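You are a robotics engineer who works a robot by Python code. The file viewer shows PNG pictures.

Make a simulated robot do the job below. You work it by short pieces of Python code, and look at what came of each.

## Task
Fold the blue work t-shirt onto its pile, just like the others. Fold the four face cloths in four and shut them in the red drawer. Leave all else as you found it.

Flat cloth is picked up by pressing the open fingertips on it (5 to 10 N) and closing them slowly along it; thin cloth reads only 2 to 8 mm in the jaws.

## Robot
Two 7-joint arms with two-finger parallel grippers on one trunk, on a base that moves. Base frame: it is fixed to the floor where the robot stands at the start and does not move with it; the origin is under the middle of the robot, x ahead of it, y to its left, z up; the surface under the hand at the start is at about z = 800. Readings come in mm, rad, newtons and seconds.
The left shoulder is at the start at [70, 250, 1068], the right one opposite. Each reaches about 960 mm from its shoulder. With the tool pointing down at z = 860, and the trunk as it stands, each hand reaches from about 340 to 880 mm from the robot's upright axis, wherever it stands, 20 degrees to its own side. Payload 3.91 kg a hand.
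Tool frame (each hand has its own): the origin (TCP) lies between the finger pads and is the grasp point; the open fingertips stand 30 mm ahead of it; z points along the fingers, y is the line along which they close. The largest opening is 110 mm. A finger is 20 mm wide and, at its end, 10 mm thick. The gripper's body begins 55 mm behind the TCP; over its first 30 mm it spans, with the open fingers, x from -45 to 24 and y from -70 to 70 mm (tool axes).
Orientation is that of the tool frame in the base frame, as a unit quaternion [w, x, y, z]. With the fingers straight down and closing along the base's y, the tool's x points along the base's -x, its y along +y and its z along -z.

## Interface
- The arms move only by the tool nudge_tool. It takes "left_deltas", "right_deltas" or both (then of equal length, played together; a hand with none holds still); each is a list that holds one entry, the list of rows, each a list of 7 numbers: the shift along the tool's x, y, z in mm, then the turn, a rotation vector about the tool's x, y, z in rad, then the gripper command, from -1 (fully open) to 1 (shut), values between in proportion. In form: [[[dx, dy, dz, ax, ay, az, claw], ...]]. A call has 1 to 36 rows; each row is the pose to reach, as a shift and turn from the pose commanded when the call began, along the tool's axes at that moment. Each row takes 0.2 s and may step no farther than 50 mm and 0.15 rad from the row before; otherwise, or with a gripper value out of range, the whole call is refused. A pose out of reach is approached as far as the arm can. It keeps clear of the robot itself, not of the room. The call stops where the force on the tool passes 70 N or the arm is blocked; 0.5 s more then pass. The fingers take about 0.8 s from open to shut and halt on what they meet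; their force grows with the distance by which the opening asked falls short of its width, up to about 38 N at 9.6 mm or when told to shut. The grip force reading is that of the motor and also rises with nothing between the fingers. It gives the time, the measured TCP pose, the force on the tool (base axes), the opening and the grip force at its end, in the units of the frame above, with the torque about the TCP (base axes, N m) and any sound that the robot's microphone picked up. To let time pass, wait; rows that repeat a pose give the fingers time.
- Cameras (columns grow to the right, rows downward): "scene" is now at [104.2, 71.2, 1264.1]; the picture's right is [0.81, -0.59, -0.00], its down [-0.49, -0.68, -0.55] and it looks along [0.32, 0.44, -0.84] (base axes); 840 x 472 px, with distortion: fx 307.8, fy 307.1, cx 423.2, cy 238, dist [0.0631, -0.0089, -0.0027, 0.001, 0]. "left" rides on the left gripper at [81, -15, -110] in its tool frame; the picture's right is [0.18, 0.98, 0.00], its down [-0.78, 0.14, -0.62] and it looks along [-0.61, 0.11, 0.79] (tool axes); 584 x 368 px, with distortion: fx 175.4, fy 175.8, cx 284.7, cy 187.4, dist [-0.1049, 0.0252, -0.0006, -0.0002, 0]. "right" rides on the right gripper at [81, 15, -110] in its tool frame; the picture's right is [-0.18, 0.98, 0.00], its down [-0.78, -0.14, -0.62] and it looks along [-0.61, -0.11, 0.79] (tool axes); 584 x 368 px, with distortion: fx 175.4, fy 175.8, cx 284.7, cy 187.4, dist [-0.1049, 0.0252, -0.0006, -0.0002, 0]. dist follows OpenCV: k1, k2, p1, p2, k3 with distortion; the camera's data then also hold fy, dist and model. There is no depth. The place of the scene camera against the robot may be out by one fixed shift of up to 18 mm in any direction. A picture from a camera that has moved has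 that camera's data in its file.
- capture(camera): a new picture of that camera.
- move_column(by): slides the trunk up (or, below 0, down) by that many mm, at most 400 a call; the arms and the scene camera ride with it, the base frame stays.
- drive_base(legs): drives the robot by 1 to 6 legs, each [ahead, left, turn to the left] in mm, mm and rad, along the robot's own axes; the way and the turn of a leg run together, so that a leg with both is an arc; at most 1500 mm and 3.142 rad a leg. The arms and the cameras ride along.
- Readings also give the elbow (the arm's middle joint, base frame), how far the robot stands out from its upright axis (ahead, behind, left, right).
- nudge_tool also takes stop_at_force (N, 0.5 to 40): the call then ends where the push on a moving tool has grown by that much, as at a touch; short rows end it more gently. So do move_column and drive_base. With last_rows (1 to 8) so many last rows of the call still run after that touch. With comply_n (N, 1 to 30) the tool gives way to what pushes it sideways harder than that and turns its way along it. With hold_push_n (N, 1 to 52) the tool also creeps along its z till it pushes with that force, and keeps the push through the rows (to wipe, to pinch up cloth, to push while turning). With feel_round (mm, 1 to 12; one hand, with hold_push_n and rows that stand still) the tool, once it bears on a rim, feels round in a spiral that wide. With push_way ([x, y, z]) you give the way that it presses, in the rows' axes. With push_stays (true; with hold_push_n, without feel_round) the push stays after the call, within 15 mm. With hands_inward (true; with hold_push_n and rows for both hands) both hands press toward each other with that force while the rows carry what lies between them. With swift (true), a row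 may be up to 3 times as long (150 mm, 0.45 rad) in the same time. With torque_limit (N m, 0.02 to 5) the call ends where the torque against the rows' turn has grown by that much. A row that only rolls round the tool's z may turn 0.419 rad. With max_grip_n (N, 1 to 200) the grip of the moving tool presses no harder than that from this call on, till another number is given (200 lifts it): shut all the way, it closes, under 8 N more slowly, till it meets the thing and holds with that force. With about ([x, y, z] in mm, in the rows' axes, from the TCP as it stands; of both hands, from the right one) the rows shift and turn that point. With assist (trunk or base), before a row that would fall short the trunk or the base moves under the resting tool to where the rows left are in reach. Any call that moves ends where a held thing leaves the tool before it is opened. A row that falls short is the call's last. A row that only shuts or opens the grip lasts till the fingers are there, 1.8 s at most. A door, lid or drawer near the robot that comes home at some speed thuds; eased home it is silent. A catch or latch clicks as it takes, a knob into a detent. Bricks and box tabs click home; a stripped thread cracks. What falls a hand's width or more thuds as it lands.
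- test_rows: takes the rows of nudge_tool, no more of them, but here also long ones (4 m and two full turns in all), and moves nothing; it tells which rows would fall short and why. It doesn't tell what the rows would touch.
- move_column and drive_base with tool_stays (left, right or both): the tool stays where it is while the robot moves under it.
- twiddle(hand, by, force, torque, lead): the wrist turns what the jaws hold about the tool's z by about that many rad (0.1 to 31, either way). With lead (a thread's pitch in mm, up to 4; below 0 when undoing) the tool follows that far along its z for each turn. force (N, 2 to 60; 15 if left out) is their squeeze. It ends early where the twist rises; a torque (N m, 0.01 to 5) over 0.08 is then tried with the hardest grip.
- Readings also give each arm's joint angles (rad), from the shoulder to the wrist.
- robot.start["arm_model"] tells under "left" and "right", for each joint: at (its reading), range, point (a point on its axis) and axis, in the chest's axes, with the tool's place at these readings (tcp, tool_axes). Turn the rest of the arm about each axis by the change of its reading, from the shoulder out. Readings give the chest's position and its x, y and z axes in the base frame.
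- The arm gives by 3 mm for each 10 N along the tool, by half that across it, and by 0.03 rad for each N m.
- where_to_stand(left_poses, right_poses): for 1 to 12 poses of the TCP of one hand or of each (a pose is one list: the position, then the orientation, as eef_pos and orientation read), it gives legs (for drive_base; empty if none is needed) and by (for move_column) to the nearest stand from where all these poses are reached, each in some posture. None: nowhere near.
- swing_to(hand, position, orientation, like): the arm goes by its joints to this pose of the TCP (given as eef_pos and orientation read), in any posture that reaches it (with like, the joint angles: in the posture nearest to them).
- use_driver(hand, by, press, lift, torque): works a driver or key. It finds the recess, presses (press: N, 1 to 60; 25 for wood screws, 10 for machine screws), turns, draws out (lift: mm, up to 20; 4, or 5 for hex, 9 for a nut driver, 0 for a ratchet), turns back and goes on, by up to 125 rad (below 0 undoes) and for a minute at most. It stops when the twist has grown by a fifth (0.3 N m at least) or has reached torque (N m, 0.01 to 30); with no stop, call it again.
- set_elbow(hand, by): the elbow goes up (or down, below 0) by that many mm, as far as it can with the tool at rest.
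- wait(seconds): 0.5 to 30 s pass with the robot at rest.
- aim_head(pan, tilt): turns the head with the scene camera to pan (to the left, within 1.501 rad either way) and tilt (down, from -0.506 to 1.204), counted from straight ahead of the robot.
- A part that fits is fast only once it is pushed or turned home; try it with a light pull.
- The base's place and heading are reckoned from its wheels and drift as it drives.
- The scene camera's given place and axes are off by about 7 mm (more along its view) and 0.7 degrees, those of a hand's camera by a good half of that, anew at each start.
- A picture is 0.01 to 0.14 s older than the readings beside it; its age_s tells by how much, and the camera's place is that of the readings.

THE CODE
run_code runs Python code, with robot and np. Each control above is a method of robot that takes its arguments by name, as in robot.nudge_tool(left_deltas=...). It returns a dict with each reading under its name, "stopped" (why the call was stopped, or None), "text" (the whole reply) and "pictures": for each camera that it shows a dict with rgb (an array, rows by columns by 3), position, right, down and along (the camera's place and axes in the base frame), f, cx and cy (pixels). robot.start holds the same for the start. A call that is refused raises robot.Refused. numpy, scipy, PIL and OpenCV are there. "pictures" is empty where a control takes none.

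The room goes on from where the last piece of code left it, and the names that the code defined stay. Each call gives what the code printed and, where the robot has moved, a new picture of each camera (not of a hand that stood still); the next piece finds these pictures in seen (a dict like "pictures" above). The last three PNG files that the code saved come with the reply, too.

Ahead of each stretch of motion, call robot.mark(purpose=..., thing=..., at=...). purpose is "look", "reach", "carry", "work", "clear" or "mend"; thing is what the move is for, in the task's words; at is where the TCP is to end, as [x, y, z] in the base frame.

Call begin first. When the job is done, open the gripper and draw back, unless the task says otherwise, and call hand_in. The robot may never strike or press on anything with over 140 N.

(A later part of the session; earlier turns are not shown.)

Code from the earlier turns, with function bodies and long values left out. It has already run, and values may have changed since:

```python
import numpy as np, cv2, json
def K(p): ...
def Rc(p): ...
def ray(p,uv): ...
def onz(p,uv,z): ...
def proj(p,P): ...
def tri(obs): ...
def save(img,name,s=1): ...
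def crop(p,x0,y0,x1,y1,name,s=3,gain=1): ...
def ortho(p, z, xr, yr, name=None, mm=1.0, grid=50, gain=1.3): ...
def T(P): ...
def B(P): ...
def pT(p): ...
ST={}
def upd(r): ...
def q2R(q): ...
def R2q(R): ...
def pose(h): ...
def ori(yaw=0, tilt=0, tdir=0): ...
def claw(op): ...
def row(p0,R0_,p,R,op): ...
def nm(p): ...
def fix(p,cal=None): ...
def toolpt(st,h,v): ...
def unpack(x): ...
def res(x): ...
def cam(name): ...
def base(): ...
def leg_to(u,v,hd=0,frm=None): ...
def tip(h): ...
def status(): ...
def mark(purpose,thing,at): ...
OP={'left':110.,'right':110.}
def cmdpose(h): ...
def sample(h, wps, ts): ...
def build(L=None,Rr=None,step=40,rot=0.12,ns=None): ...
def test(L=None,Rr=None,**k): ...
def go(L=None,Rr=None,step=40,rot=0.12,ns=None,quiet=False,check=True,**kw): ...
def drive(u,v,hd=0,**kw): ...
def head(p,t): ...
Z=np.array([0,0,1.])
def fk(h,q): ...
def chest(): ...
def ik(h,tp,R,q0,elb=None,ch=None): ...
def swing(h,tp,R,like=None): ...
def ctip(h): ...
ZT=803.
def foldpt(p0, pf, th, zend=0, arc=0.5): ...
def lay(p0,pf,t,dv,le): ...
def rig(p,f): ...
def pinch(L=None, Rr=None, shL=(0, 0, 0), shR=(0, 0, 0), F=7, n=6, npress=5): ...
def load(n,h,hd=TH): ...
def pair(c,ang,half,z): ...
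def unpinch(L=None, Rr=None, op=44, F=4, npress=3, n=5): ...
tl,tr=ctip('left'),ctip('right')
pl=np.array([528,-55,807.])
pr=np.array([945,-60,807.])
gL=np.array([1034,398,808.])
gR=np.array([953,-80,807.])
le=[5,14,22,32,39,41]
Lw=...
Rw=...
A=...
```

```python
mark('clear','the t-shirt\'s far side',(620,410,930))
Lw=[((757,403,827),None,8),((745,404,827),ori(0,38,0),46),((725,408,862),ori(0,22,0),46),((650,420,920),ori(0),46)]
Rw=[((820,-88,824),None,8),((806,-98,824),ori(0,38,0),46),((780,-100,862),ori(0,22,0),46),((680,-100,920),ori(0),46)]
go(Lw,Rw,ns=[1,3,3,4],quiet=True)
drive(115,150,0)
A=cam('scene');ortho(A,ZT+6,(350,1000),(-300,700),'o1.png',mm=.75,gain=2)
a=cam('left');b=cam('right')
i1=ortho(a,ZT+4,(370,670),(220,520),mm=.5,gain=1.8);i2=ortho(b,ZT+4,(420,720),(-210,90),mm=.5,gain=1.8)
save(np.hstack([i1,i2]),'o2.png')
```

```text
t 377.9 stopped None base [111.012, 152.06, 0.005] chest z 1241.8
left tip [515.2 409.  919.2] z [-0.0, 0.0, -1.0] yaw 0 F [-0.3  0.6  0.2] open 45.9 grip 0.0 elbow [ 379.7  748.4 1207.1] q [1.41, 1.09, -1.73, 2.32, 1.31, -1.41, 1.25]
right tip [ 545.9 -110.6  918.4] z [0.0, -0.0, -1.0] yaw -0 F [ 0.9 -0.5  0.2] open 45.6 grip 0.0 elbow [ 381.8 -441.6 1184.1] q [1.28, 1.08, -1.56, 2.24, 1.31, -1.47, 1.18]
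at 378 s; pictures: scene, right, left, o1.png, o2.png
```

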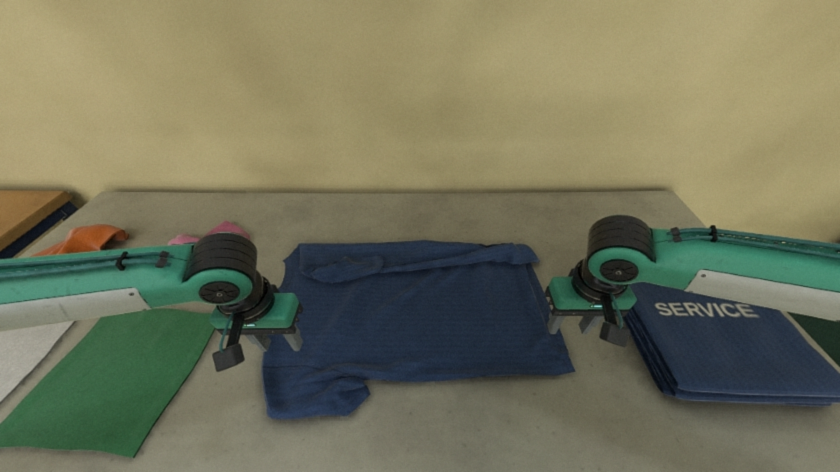

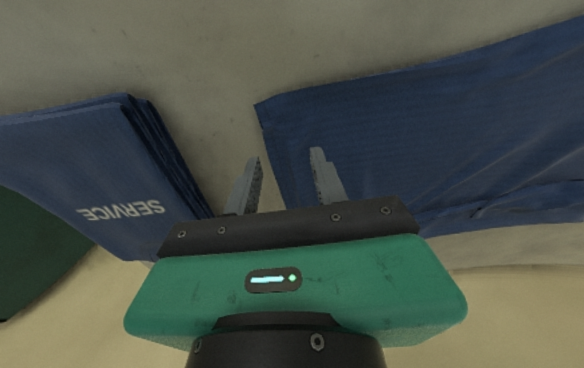

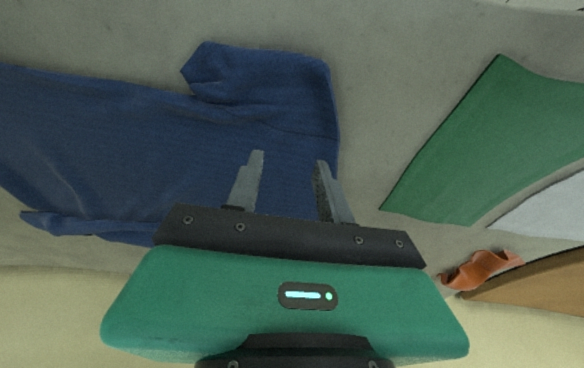

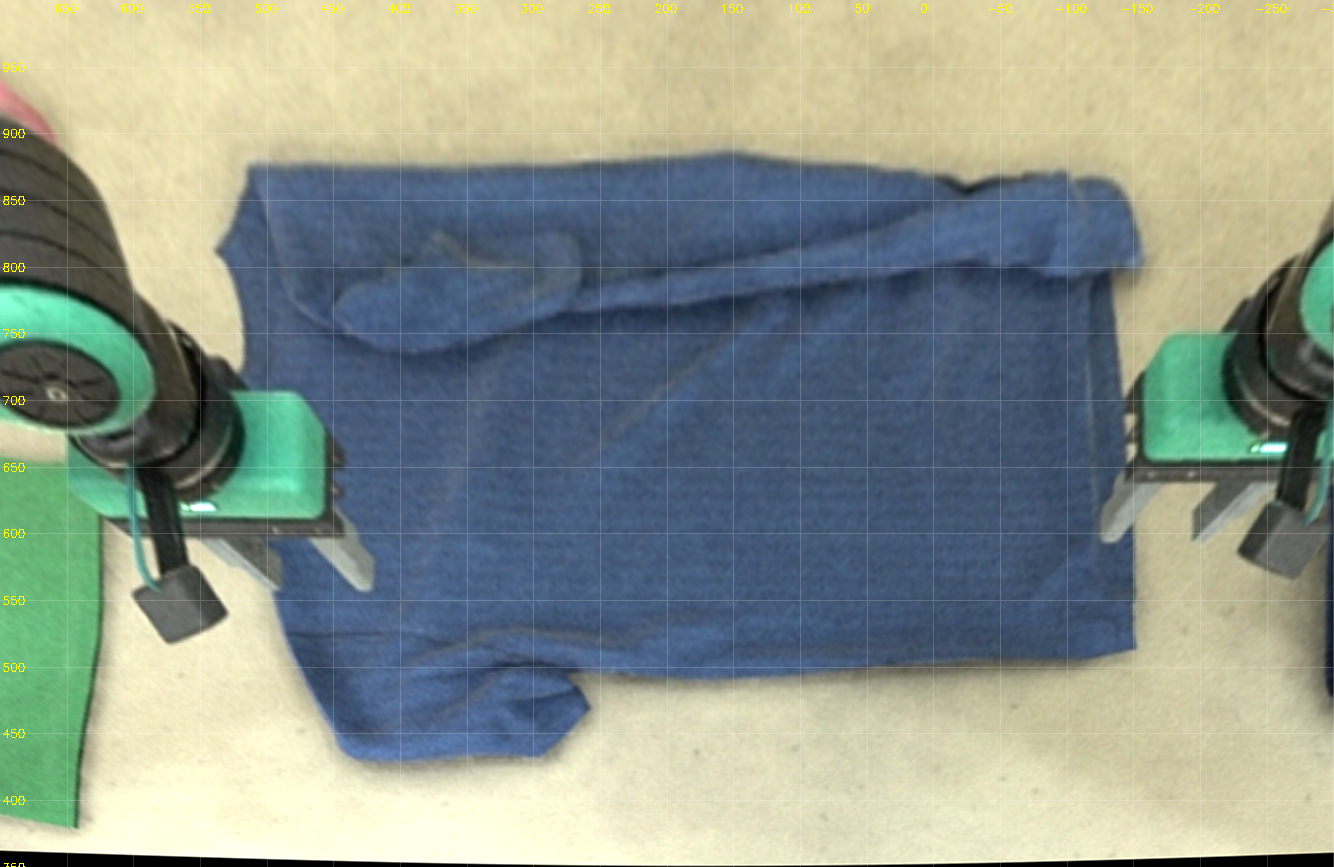

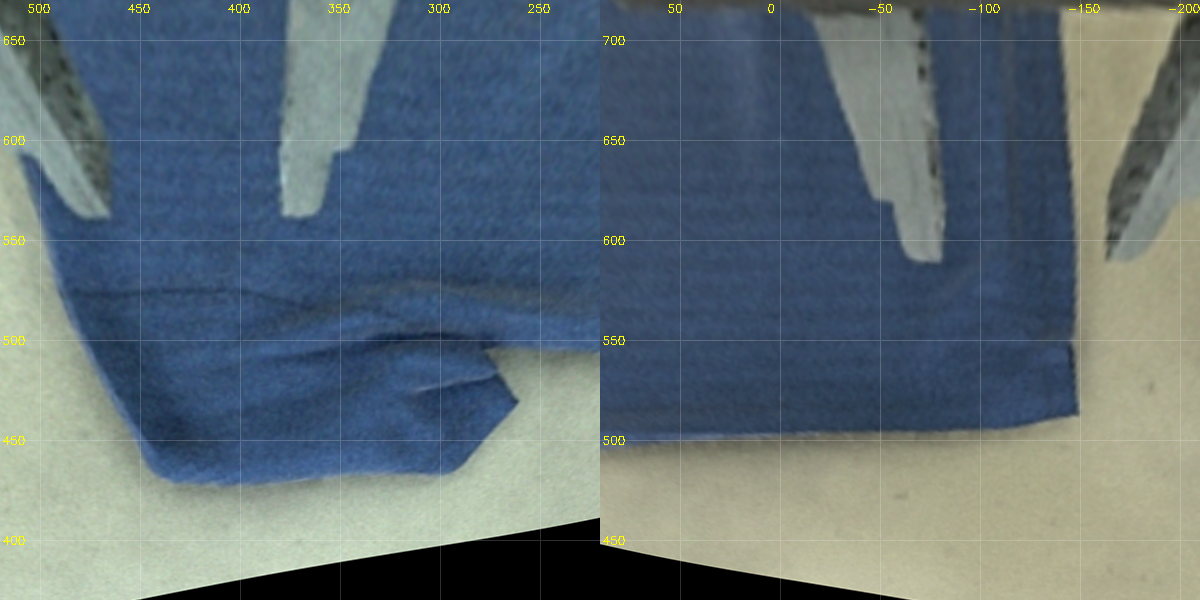

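```python
gL=np.array([447,402,808.]);gR=np.array([522,-104,807.])
mark('reach','the t-shirt\'s near sleeve and hem corner',gL+30*Z)
go([(gL+[18,0,40],ori(0),44),(gL+9*Z,)],[(gR+40*Z,ori(0),44),(gR+9*Z,)],ns=[4,2],quiet=True)
mark('work','fold the t-shirt\'s near side in',(725,405,850))
pinch(True,True,(0,-8,0),(0,16,0),F=7,npress=5,n=7)
le=[6,17,28,39,47,50]
Lw=[(p,ori(0,l,180)) for p,l in zip([(478,396,848),(542,398,894),(605,400,918),(650,401,888),(689,402,851),(710,402,826)],le)]
Rw=[(p,ori(0,l,180)) for p,l in zip([(538,-90,830),(570,-92,854),(605,-94,868),(627,-97,854),(643,-99,838),(651,-100,825)],le)]
if min(ST['left_opening'],ST['right_opening'])>1.5 and test(Lw,Rw,ns=[3,3,3,3,3,2]):
    go(Lw,Rw,ns=[3,3,3,3,3,2])
    A=cam('scene');ortho(A,ZT+8,(480,1000),(-300,700),'o1.png',mm=.75,gain=2)
```

```text
t 387.7 stopped None base [111.143, 152.113, 0.005] chest z 1241.7
left tip [446.1 394.  805.3] z [0.0, -0.0, -1.0] yaw 0 F [-0.1  1.1  6.9] open 7.3 grip 4.0 elbow [ 377.8  738.3 1147.9] q [1.15, 1.04, -1.88, 2.34, 0.92, -1.27, 1.43]
right tip [522.2 -88.7 805.7] z [0.0, -0.0, -1.0] yaw 0 F [ 0.7 -1.8  8.2] open 3.9 grip 37.7 elbow [ 390.3 -421.1 1126.1] q [1.06, 0.99, -1.65, 2.16, 1.04, -1.33, 1.25]
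["left joints allow a turn about the tool's z of: [4.712, -1.745]", "right joints allow a turn about the tool's z of: [1.92, -4.538]"]
17 rows: every row is in reach
t 391.8 stopped None base [111.143, 152.113, 0.005] chest z 1241.6
left tip [710.6 400.6 826.6] z [-0.77, 0.0, -0.64] yaw -0 F [-2.  -0.1  5.4] open 4.8 grip 37.8 elbow [ 549.8  497.8 1115. ] q [1.25, 0.29, -1.74, 0.62, 1.89, -2.0, 0.35]
right tip [ 650.2 -100.2  824.9] z [-0.77, 0.0, -0.64] yaw -0 F [ 0.4 -0.4  2.2] open 3.6 grip 38.1 elbow [ 522.1 -272.7 1119. ] q [1.23, 0.5, -1.71, 1.04, 1.92, -1.9, 0.58]
["left joints allow a turn about the tool's z of: [3.316, -2.618]", "right joints allow a turn about the tool's z of: [2.443, -3.491]"]
at 392 s; pictures: scene, right, left, o1.png
```

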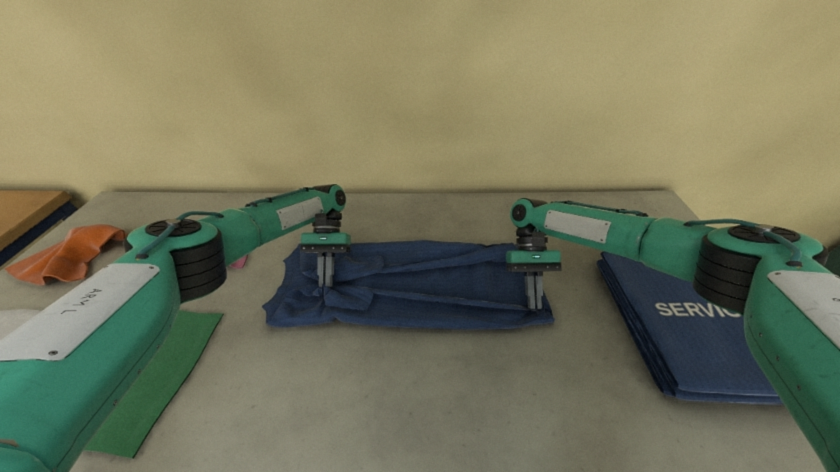

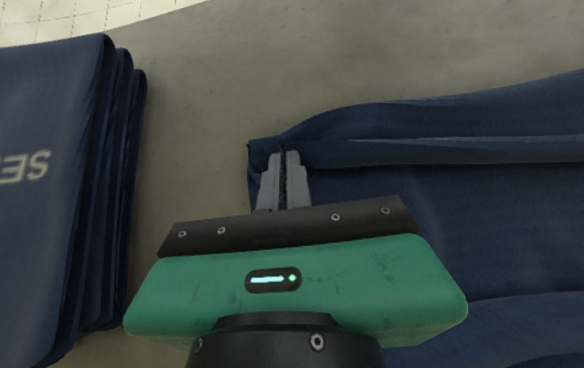

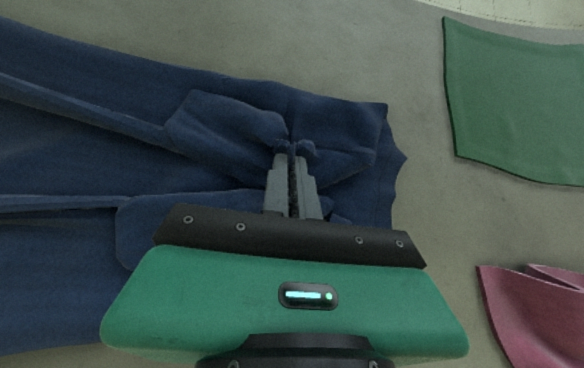

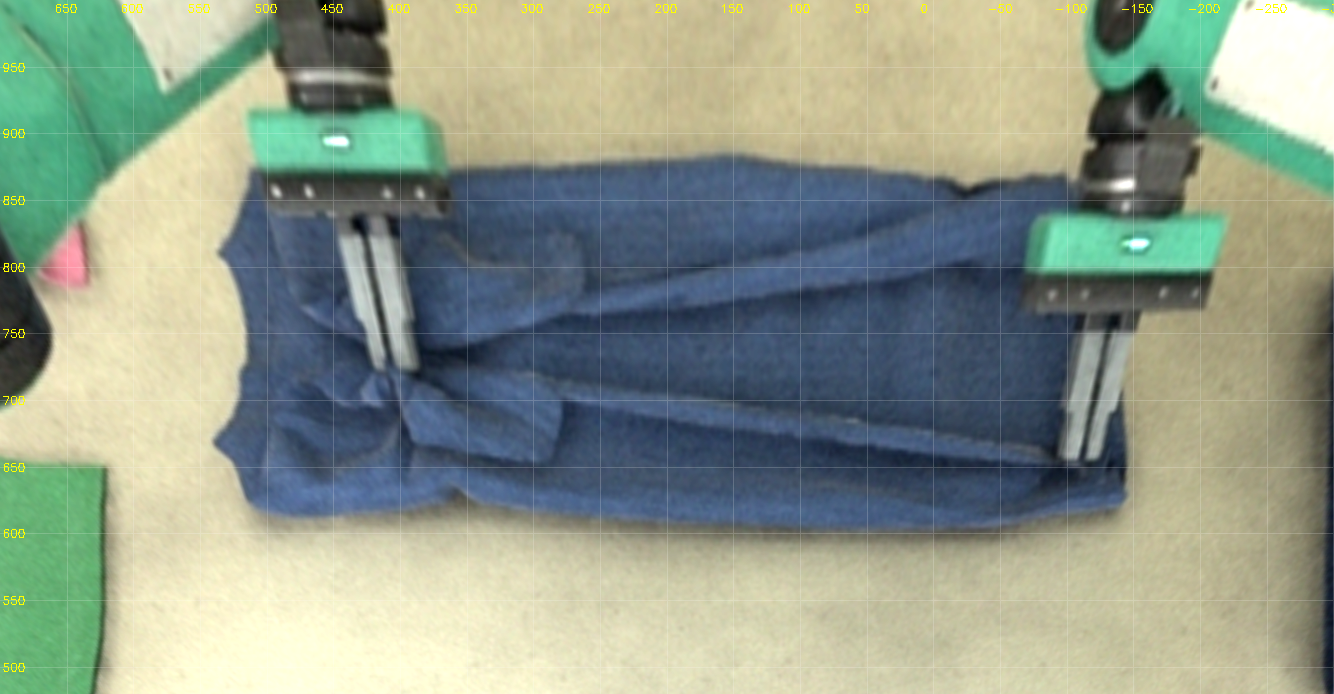

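```python
mark('clear','the t-shirt\'s near side',(800,300,930))
Lw=[((714,402,829),None,8),((724,406,830),ori(0,47,180),46),((745,405,866),ori(0,32,180),46),((760,330,930),ori(-30),46)]
Rw=[((655,-100,824),None,8),((668,-112,824),ori(0,47,180),46),((690,-112,862),ori(0,32,180),46),((560,-60,930),ori(45),46)]
go(Lw,Rw,ns=[1,3,3,6],quiet=True)
mark('reach','the t-shirt\'s hem',(845,-122,840))
drive(200,20,0)
A=cam('scene');ortho(A,ZT+8,(480,1000),(-300,700),'o1.png',mm=.75,gain=2)
```

```text
t 397.3 stopped None base [202.63, 16.234, -0.007] chest z 1242.7
left tip [849.1 192.4 929.3] z [0.0, -0.0, -1.0] yaw -30 F [-0.4  0.5 -0.1] open 45.9 grip 0.1 elbow [ 613.5  476.4 1216.1] q [1.5, 0.6, -1.7, 1.53, 1.52, -1.39, 0.41]
right tip [ 647.9 -197.8  930.7] z [-0.0, 0.0, -1.0] yaw 45 F [ 1.2 -0.4  0.6] open 45.9 grip 0.1 elbow [ 519.9 -543.8 1200.8] q [1.41, 0.94, -1.66, 2.2, 1.36, -1.45, 0.5]
at 397 s; pictures: scene, right, left, o1.png
```

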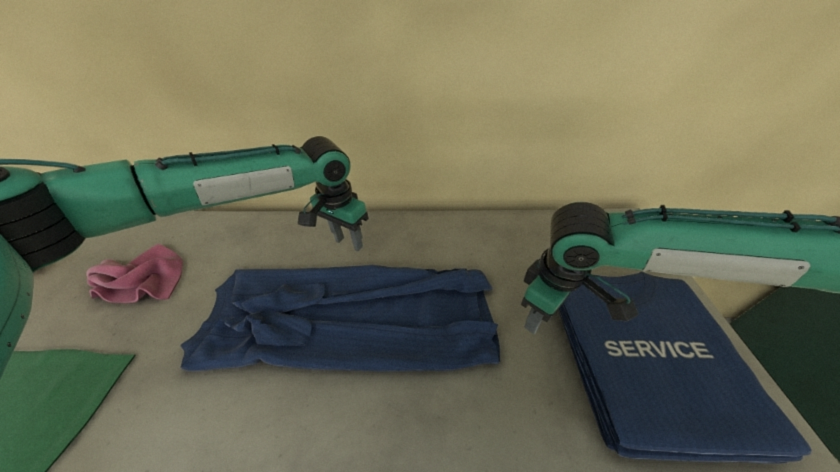

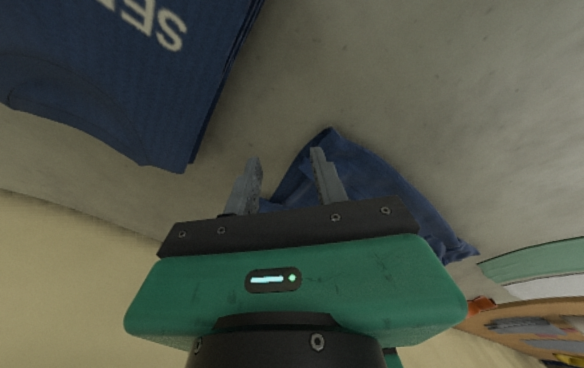

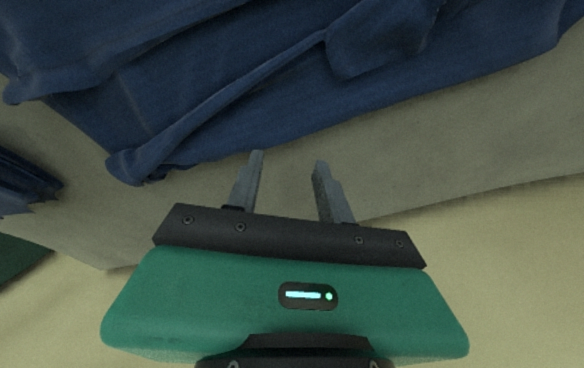

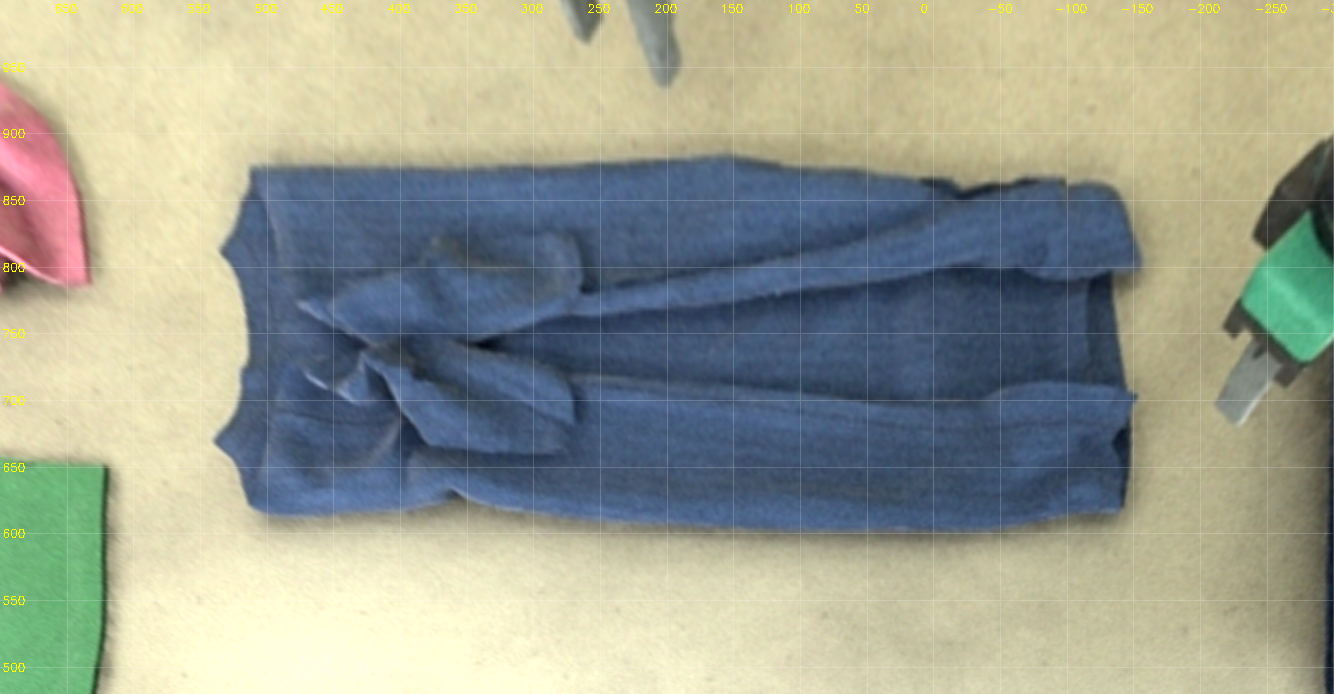

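```python
gL=np.array([846,-118,812.]);gR=np.array([628,-122,810.])
Lw=[(gL+[0,30,70],ori(-88),50),(gL+14*Z,)];Rw=[(gR+[0,-10,70],ori(90),50),(gR+14*Z,)]
if test(Lw,Rw,ns=[9,3]):
    go(Lw,Rw,ns=[9,3],quiet=True)
    mark('work','fold the t-shirt in half',gL+30*Z)
    pinch(True,True,(-8,0,0),(8,0,0),F=8,npress=7,n=7)
    a=cam('left');b=cam('right')
    save(np.hstack([a['rgb'][80:240,200:380],b['rgb'][80:240,200:380]]).astype(float).clip(0,140)*1.8,'o1.png',4)
```

```text
12 rows: every row is in reach
t 409.4 stopped None base [202.63, 16.234, -0.007] chest z 1243.3
left tip [ 839.6 -118.1  810. ] z [-0.0, -0.0, -1.0] yaw -88 F [0.9 0.6 7.7] open 8.1 grip 5.6 elbow [ 648.9  185.9 1133.1] q [1.29, -0.15, -1.74, 0.88, 1.43, -1.3, -0.47]
right tip [ 635.8 -122.2  808.1] z [0.0, 0.0, -1.0] yaw 90 F [-0.3  0.   7.7] open 5.9 grip 25.2 elbow [ 574.3 -471.6 1137.1] q [1.25, 0.68, -1.82, 2.05, 1.12, -1.3, -0.11]
["left joints allow a turn about the tool's z of: [2.443, -3.491]", "right joints allow a turn about the tool's z of: [3.665, -3.142]"]
at 409 s; pictures: scene, right, left, o1.png
```

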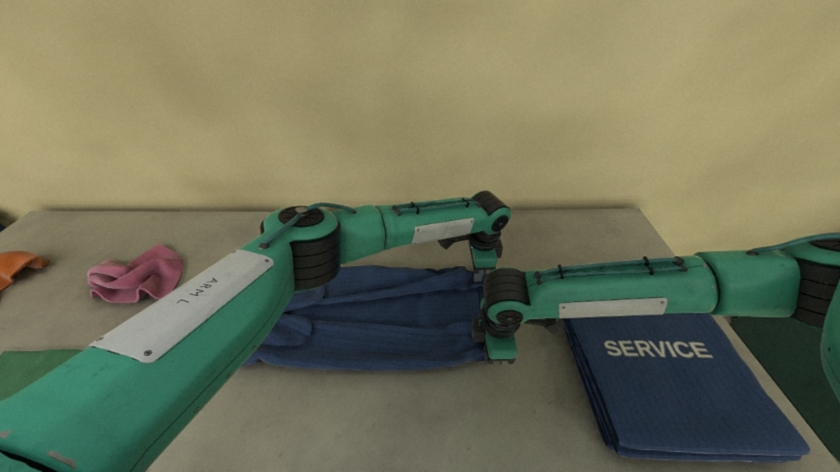

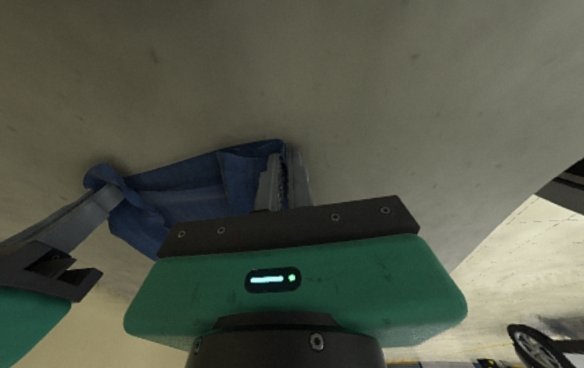

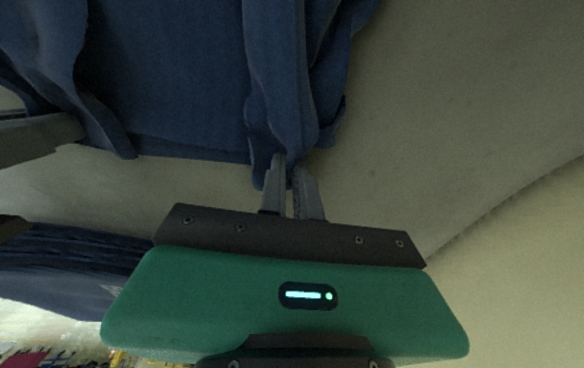

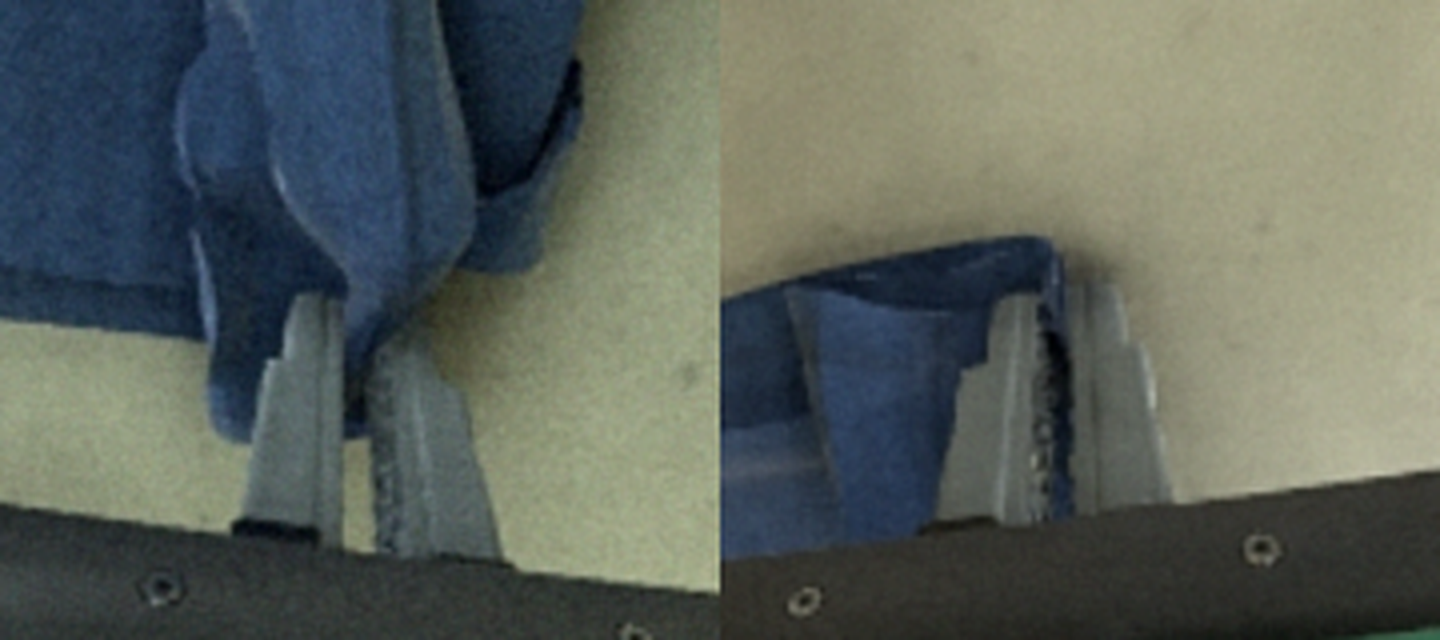

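```python
status()
p=cam('scene'); ortho(p,806,(330,1130),(-650,750),'o.png',1.2,100)
```

```text
t 409.4 stopped None base [202.63, 16.234, -0.007] chest z 1243.3
left tip [ 839.6 -118.1  810. ] z [-0.0, -0.0, -1.0] yaw -88 F [0.9 0.6 7.7] open 8.1 grip 5.6 elbow [ 648.9  185.9 1133.1] q [1.29, -0.15, -1.74, 0.88, 1.43, -1.3, -0.47]
right tip [ 635.8 -122.2  808.1] z [0.0, 0.0, -1.0] yaw 90 F [-0.3  0.   7.7] open 5.9 grip 25.2 elbow [ 574.3 -471.6 1137.1] q [1.25, 0.68, -1.82, 2.05, 1.12, -1.3, -0.11]
["left joints allow a turn about the tool's z of: [2.443, -3.491]", "right joints allow a turn about the tool's z of: [3.665, -3.142]"]
at 409 s; pictures: o.png
```

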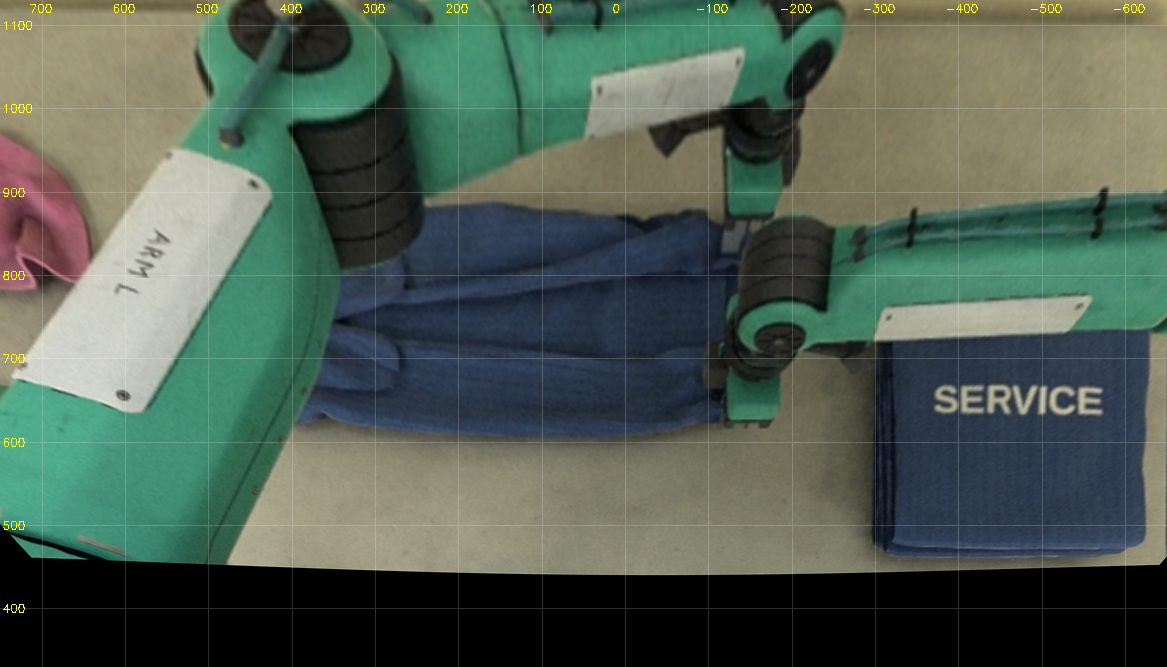

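```python
print(ctip('left'),ctip('right'),OP)
save(np.vstack([cam('left')['rgb'],cam('right')['rgb']]),'h.png')
```

```text
[ 839.6 -118.1  807.7] [ 635.8 -122.2  805.8] {'left': np.float64(0.0), 'right': np.float64(0.0)}
at 409 s; pictures: h.png
```

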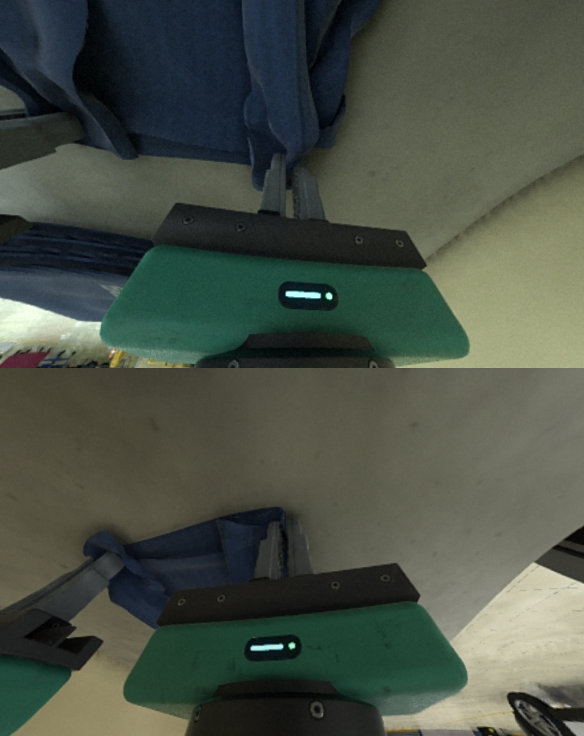

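```python
L=[((840,-80,863),ori(-89)),((842,-8,936),ori(-90)),((844,92,1021),ori(-90)),((846,192,1088),ori(-90,10,-90))]
Rr=[((635,-83,861),ori(90)),((636,-10,934),ori(90)),((637,91,1020),ori(90)),((638,192,1088),ori(90,10,-90))]
test(L,Rr,ns=[4,4,5,5])
mark('work','blue t-shirt hem',(846,192,1118))
go(L,Rr,ns=[4,4,5,5])
p=cam('scene');crop(p,0,0,840,472,'s.png',2,1.3)
save(np.vstack([cam('left')['rgb'],cam('right')['rgb']]),'h.png')
```

```text
18 rows: every row is in reach
t 414.2 stopped None base [202.63, 16.234, -0.007] chest z 1241.0
left tip [ 843.9  193.4 1086. ] z [0.0, -0.17, -0.98] yaw -90 F [-0.1  0.6  0. ] open 3.9 grip 34.8 elbow [ 594.4  505.2 1262. ] q [1.63, 0.69, -1.49, 1.58, 1.72, -1.55, -0.66]
right tip [ 637.2  193.1 1087.4] z [-0.0, -0.17, -0.99] yaw 90 F [ 0.8 -0.7 -0.4] open 5.6 grip 25.0 elbow [ 655.8 -140.1 1301.1] q [1.72, -0.19, -1.54, 1.5, 1.74, -1.75, 0.12]
["left joints allow a turn about the tool's z of: [2.269, -3.665]", "right joints allow a turn about the tool's z of: [2.967, -2.967]"]
at 414 s; pictures: scene, right, left, s.png, h.png
```

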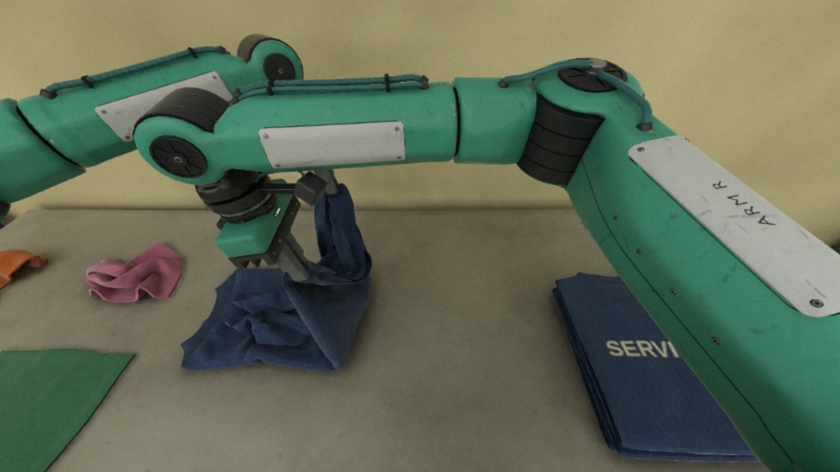

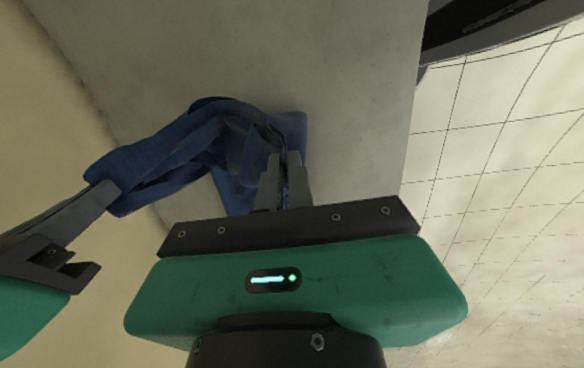

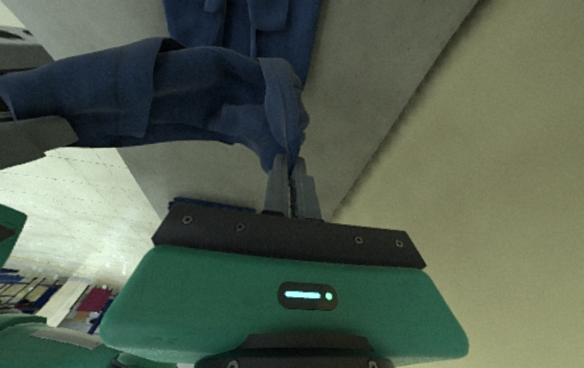

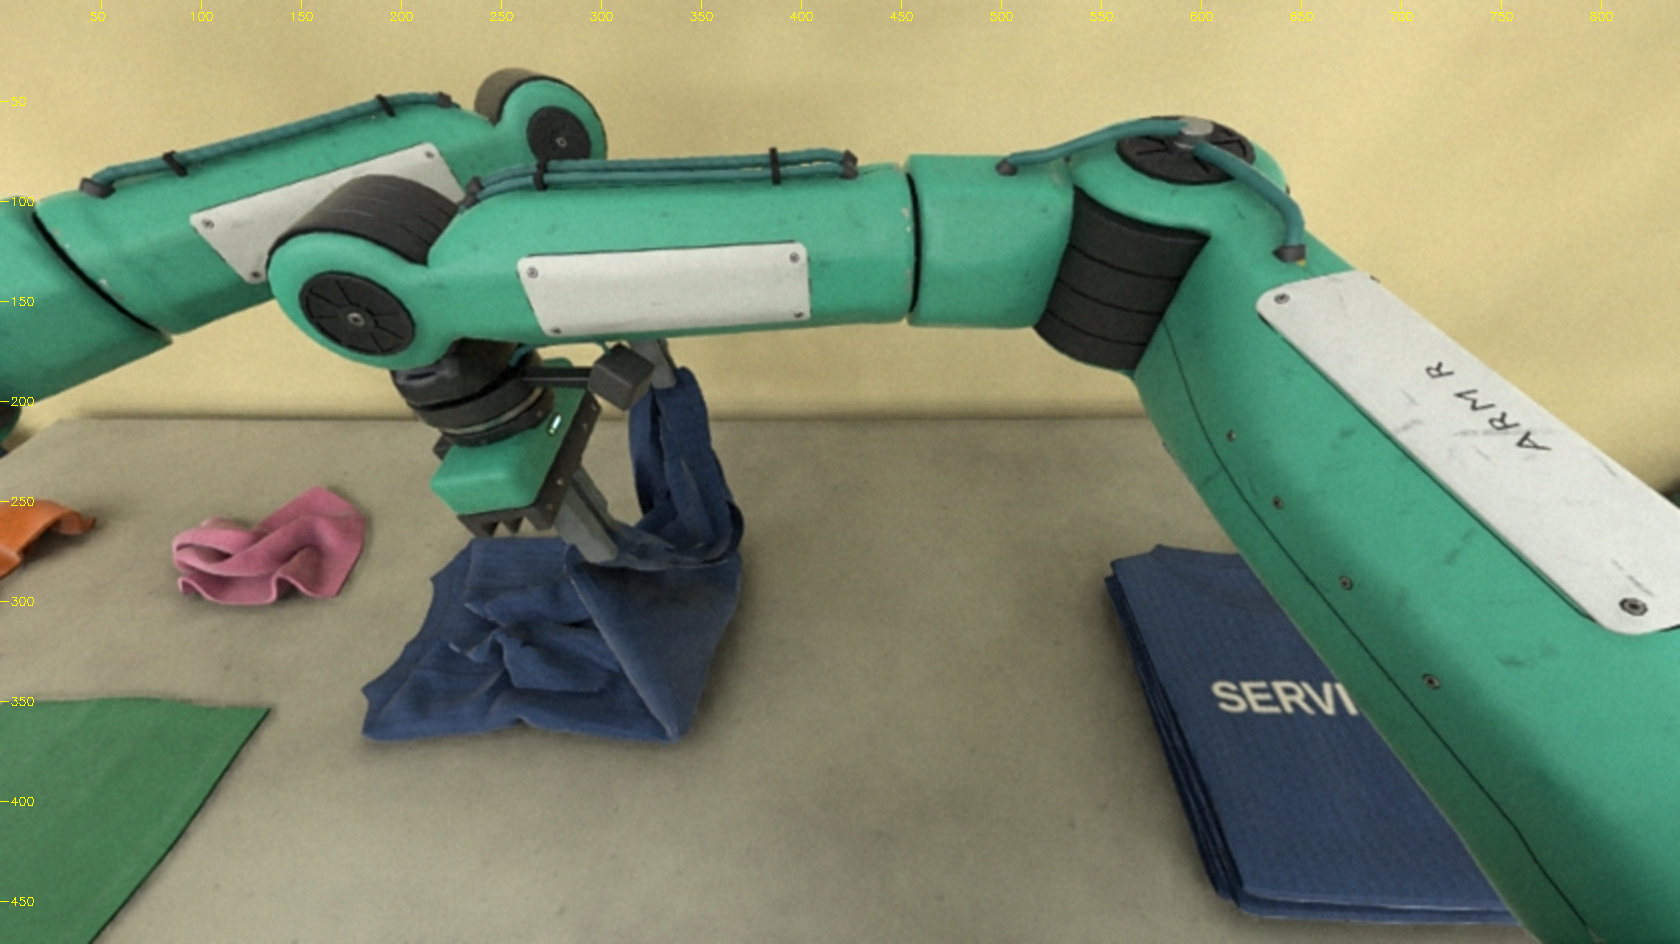

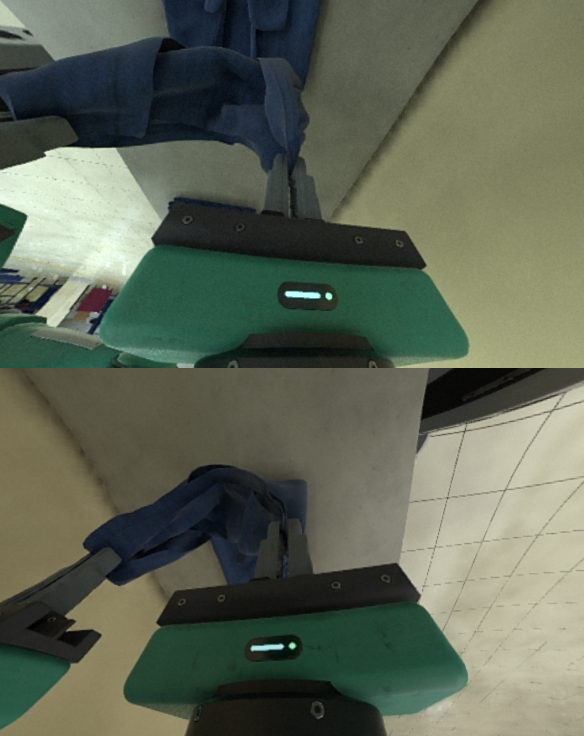

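```python
pl=cam('left');pr=cam('right');ps=cam('scene')
crop(pl,0,0,380,240,'l.png',4,2.2);crop(pr,40,50,380,260,'r.png',4,2.5);crop(ps,170,160,400,390,'s.png',5,1.8)
```

```text
at 414 s; pictures: l.png, r.png, s.png
```

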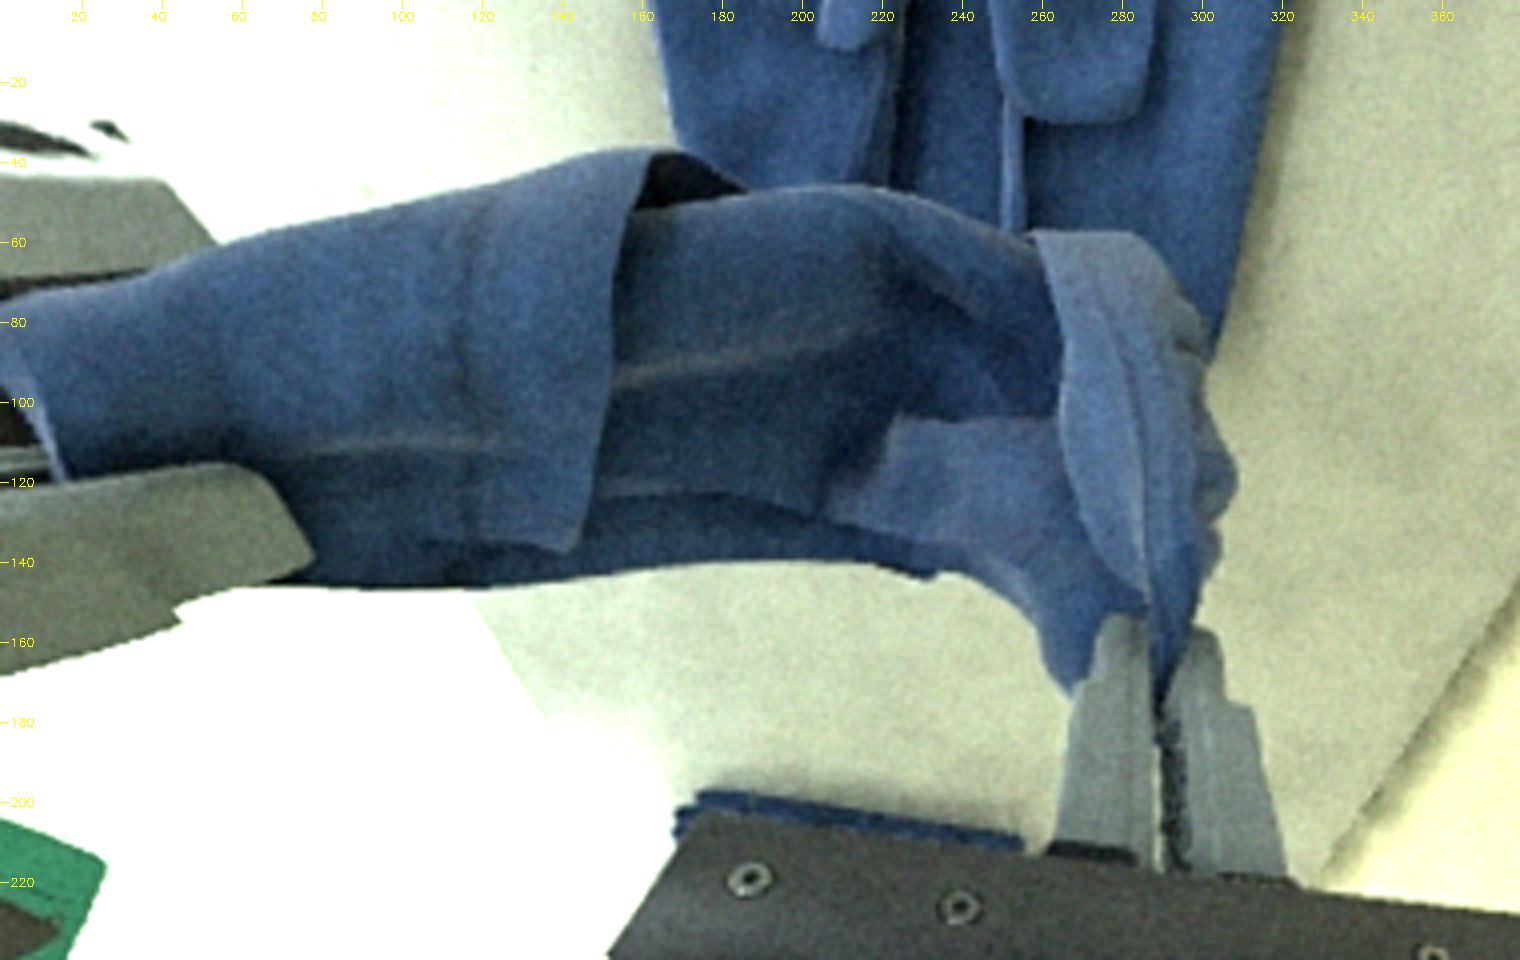

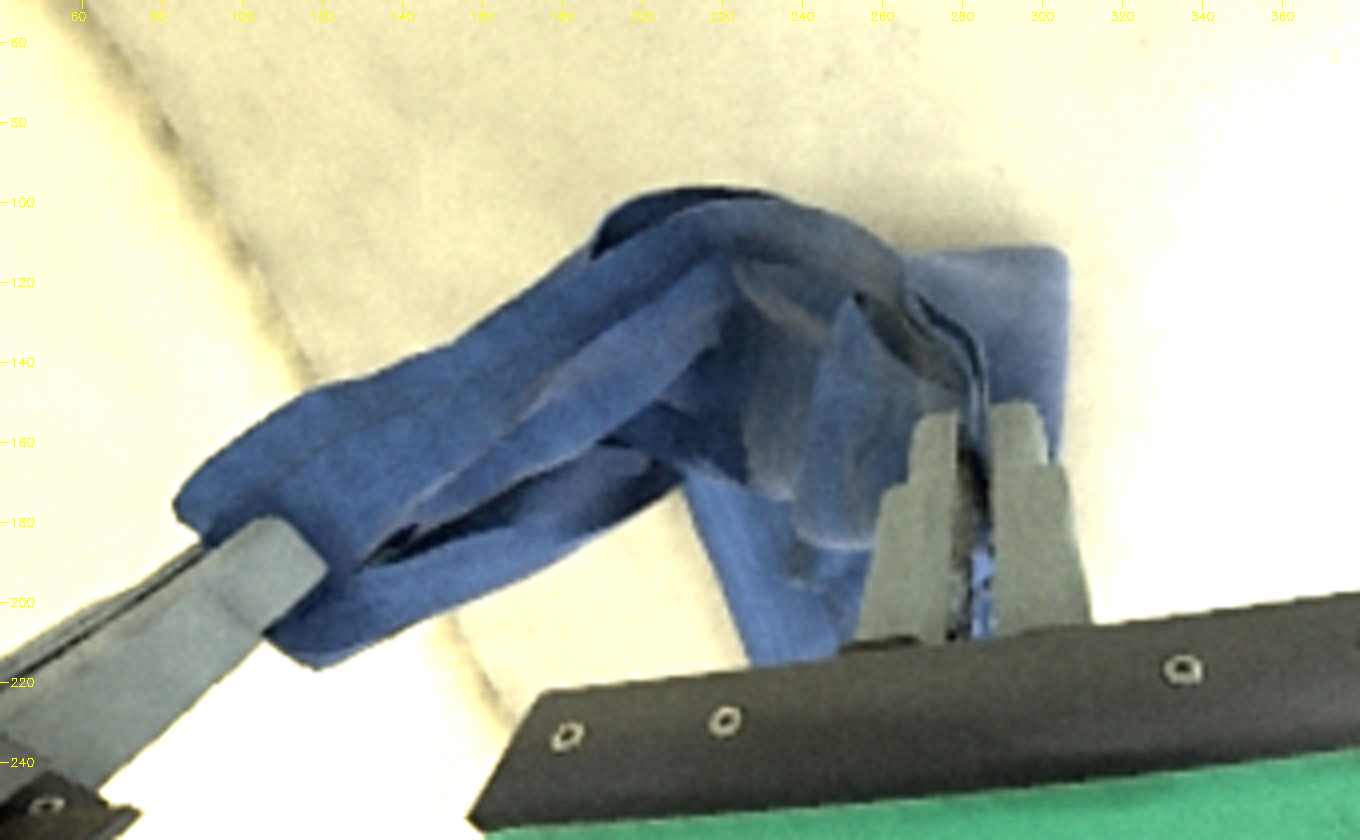

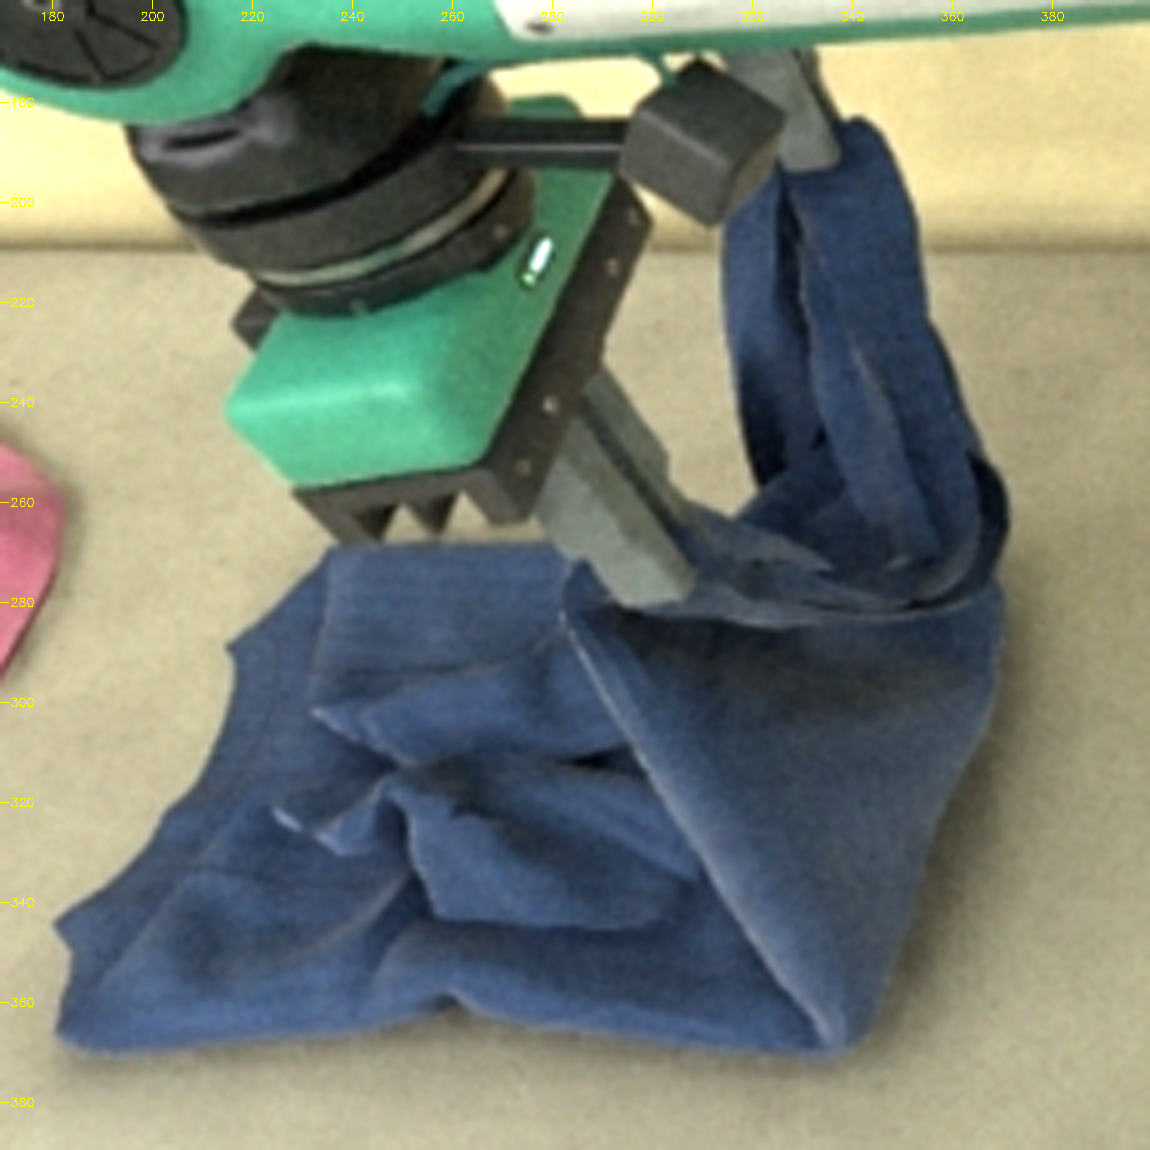

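```python
mark('work','blue t-shirt hem',(876,300,1040))
drive(202,340,0,tool_stays='both')
L=[((868,240,1062),ori(-90,14,-90)),((876,300,1008),ori(-90,20,-90))]
Rr=[((620,240,1062),ori(90,14,-90)),((612,300,1008),ori(90,20,-90))]
go(L,Rr,ns=[4,4])
pl=cam('left');pr=cam('right');ps=cam('scene')
crop(pl,0,0,420,260,'l.png',3,2.0);crop(pr,0,0,420,260,'r.png',3,2.3);crop(ps,250,130,650,420,'s.png',3,1.8)
```

```text
t 421.3 stopped None base [199.778, 340.484, -0.001] chest z 1243.1
left tip [ 842.7  192.2 1085.8] z [0.0, -0.17, -0.99] yaw -90 F [-0.3  0.7 -0.1] open 3.9 grip 35.4 elbow [ 666.   557.4 1273.9] q [1.64, -0.04, -1.51, 1.11, 1.68, -1.5, -0.43]
right tip [ 636.4  191.7 1086.8] z [0.0, -0.17, -0.99] yaw 91 F [ 0.9 -0.4 -0.3] open 5.6 grip 24.9 elbow [ 595.9 -138.7 1288.1] q [1.7, 0.66, -1.53, 2.18, 1.72, -1.78, -0.05]
t 424.2 stopped None base [199.739, 340.392, -0.001] chest z 1244.8
left tip [ 877.1  301.8 1008.2] z [0.0, -0.34, -0.94] yaw -90 F [-0.2  0.6  0.1] open 3.9 grip 34.8 elbow [ 656.3  678.7 1209.8] q [1.48, 0.27, -1.49, 1.28, 1.66, -1.3, -0.59]
right tip [ 612.   300.9 1008.4] z [-0.0, -0.34, -0.94] yaw 90 F [ 0.3 -0.4 -0.7] open 5.6 grip 24.9 elbow [ 662.4   14.4 1278.1] q [1.66, 0.25, -1.73, 2.03, 1.66, -1.75, 0.21]
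["left joints allow a turn about the tool's z of: [2.269, -3.665]", "right joints allow a turn about the tool's z of: [2.793, -3.142]"]
at 425 s; pictures: scene, right, left, l.png, r.png, s.png
```

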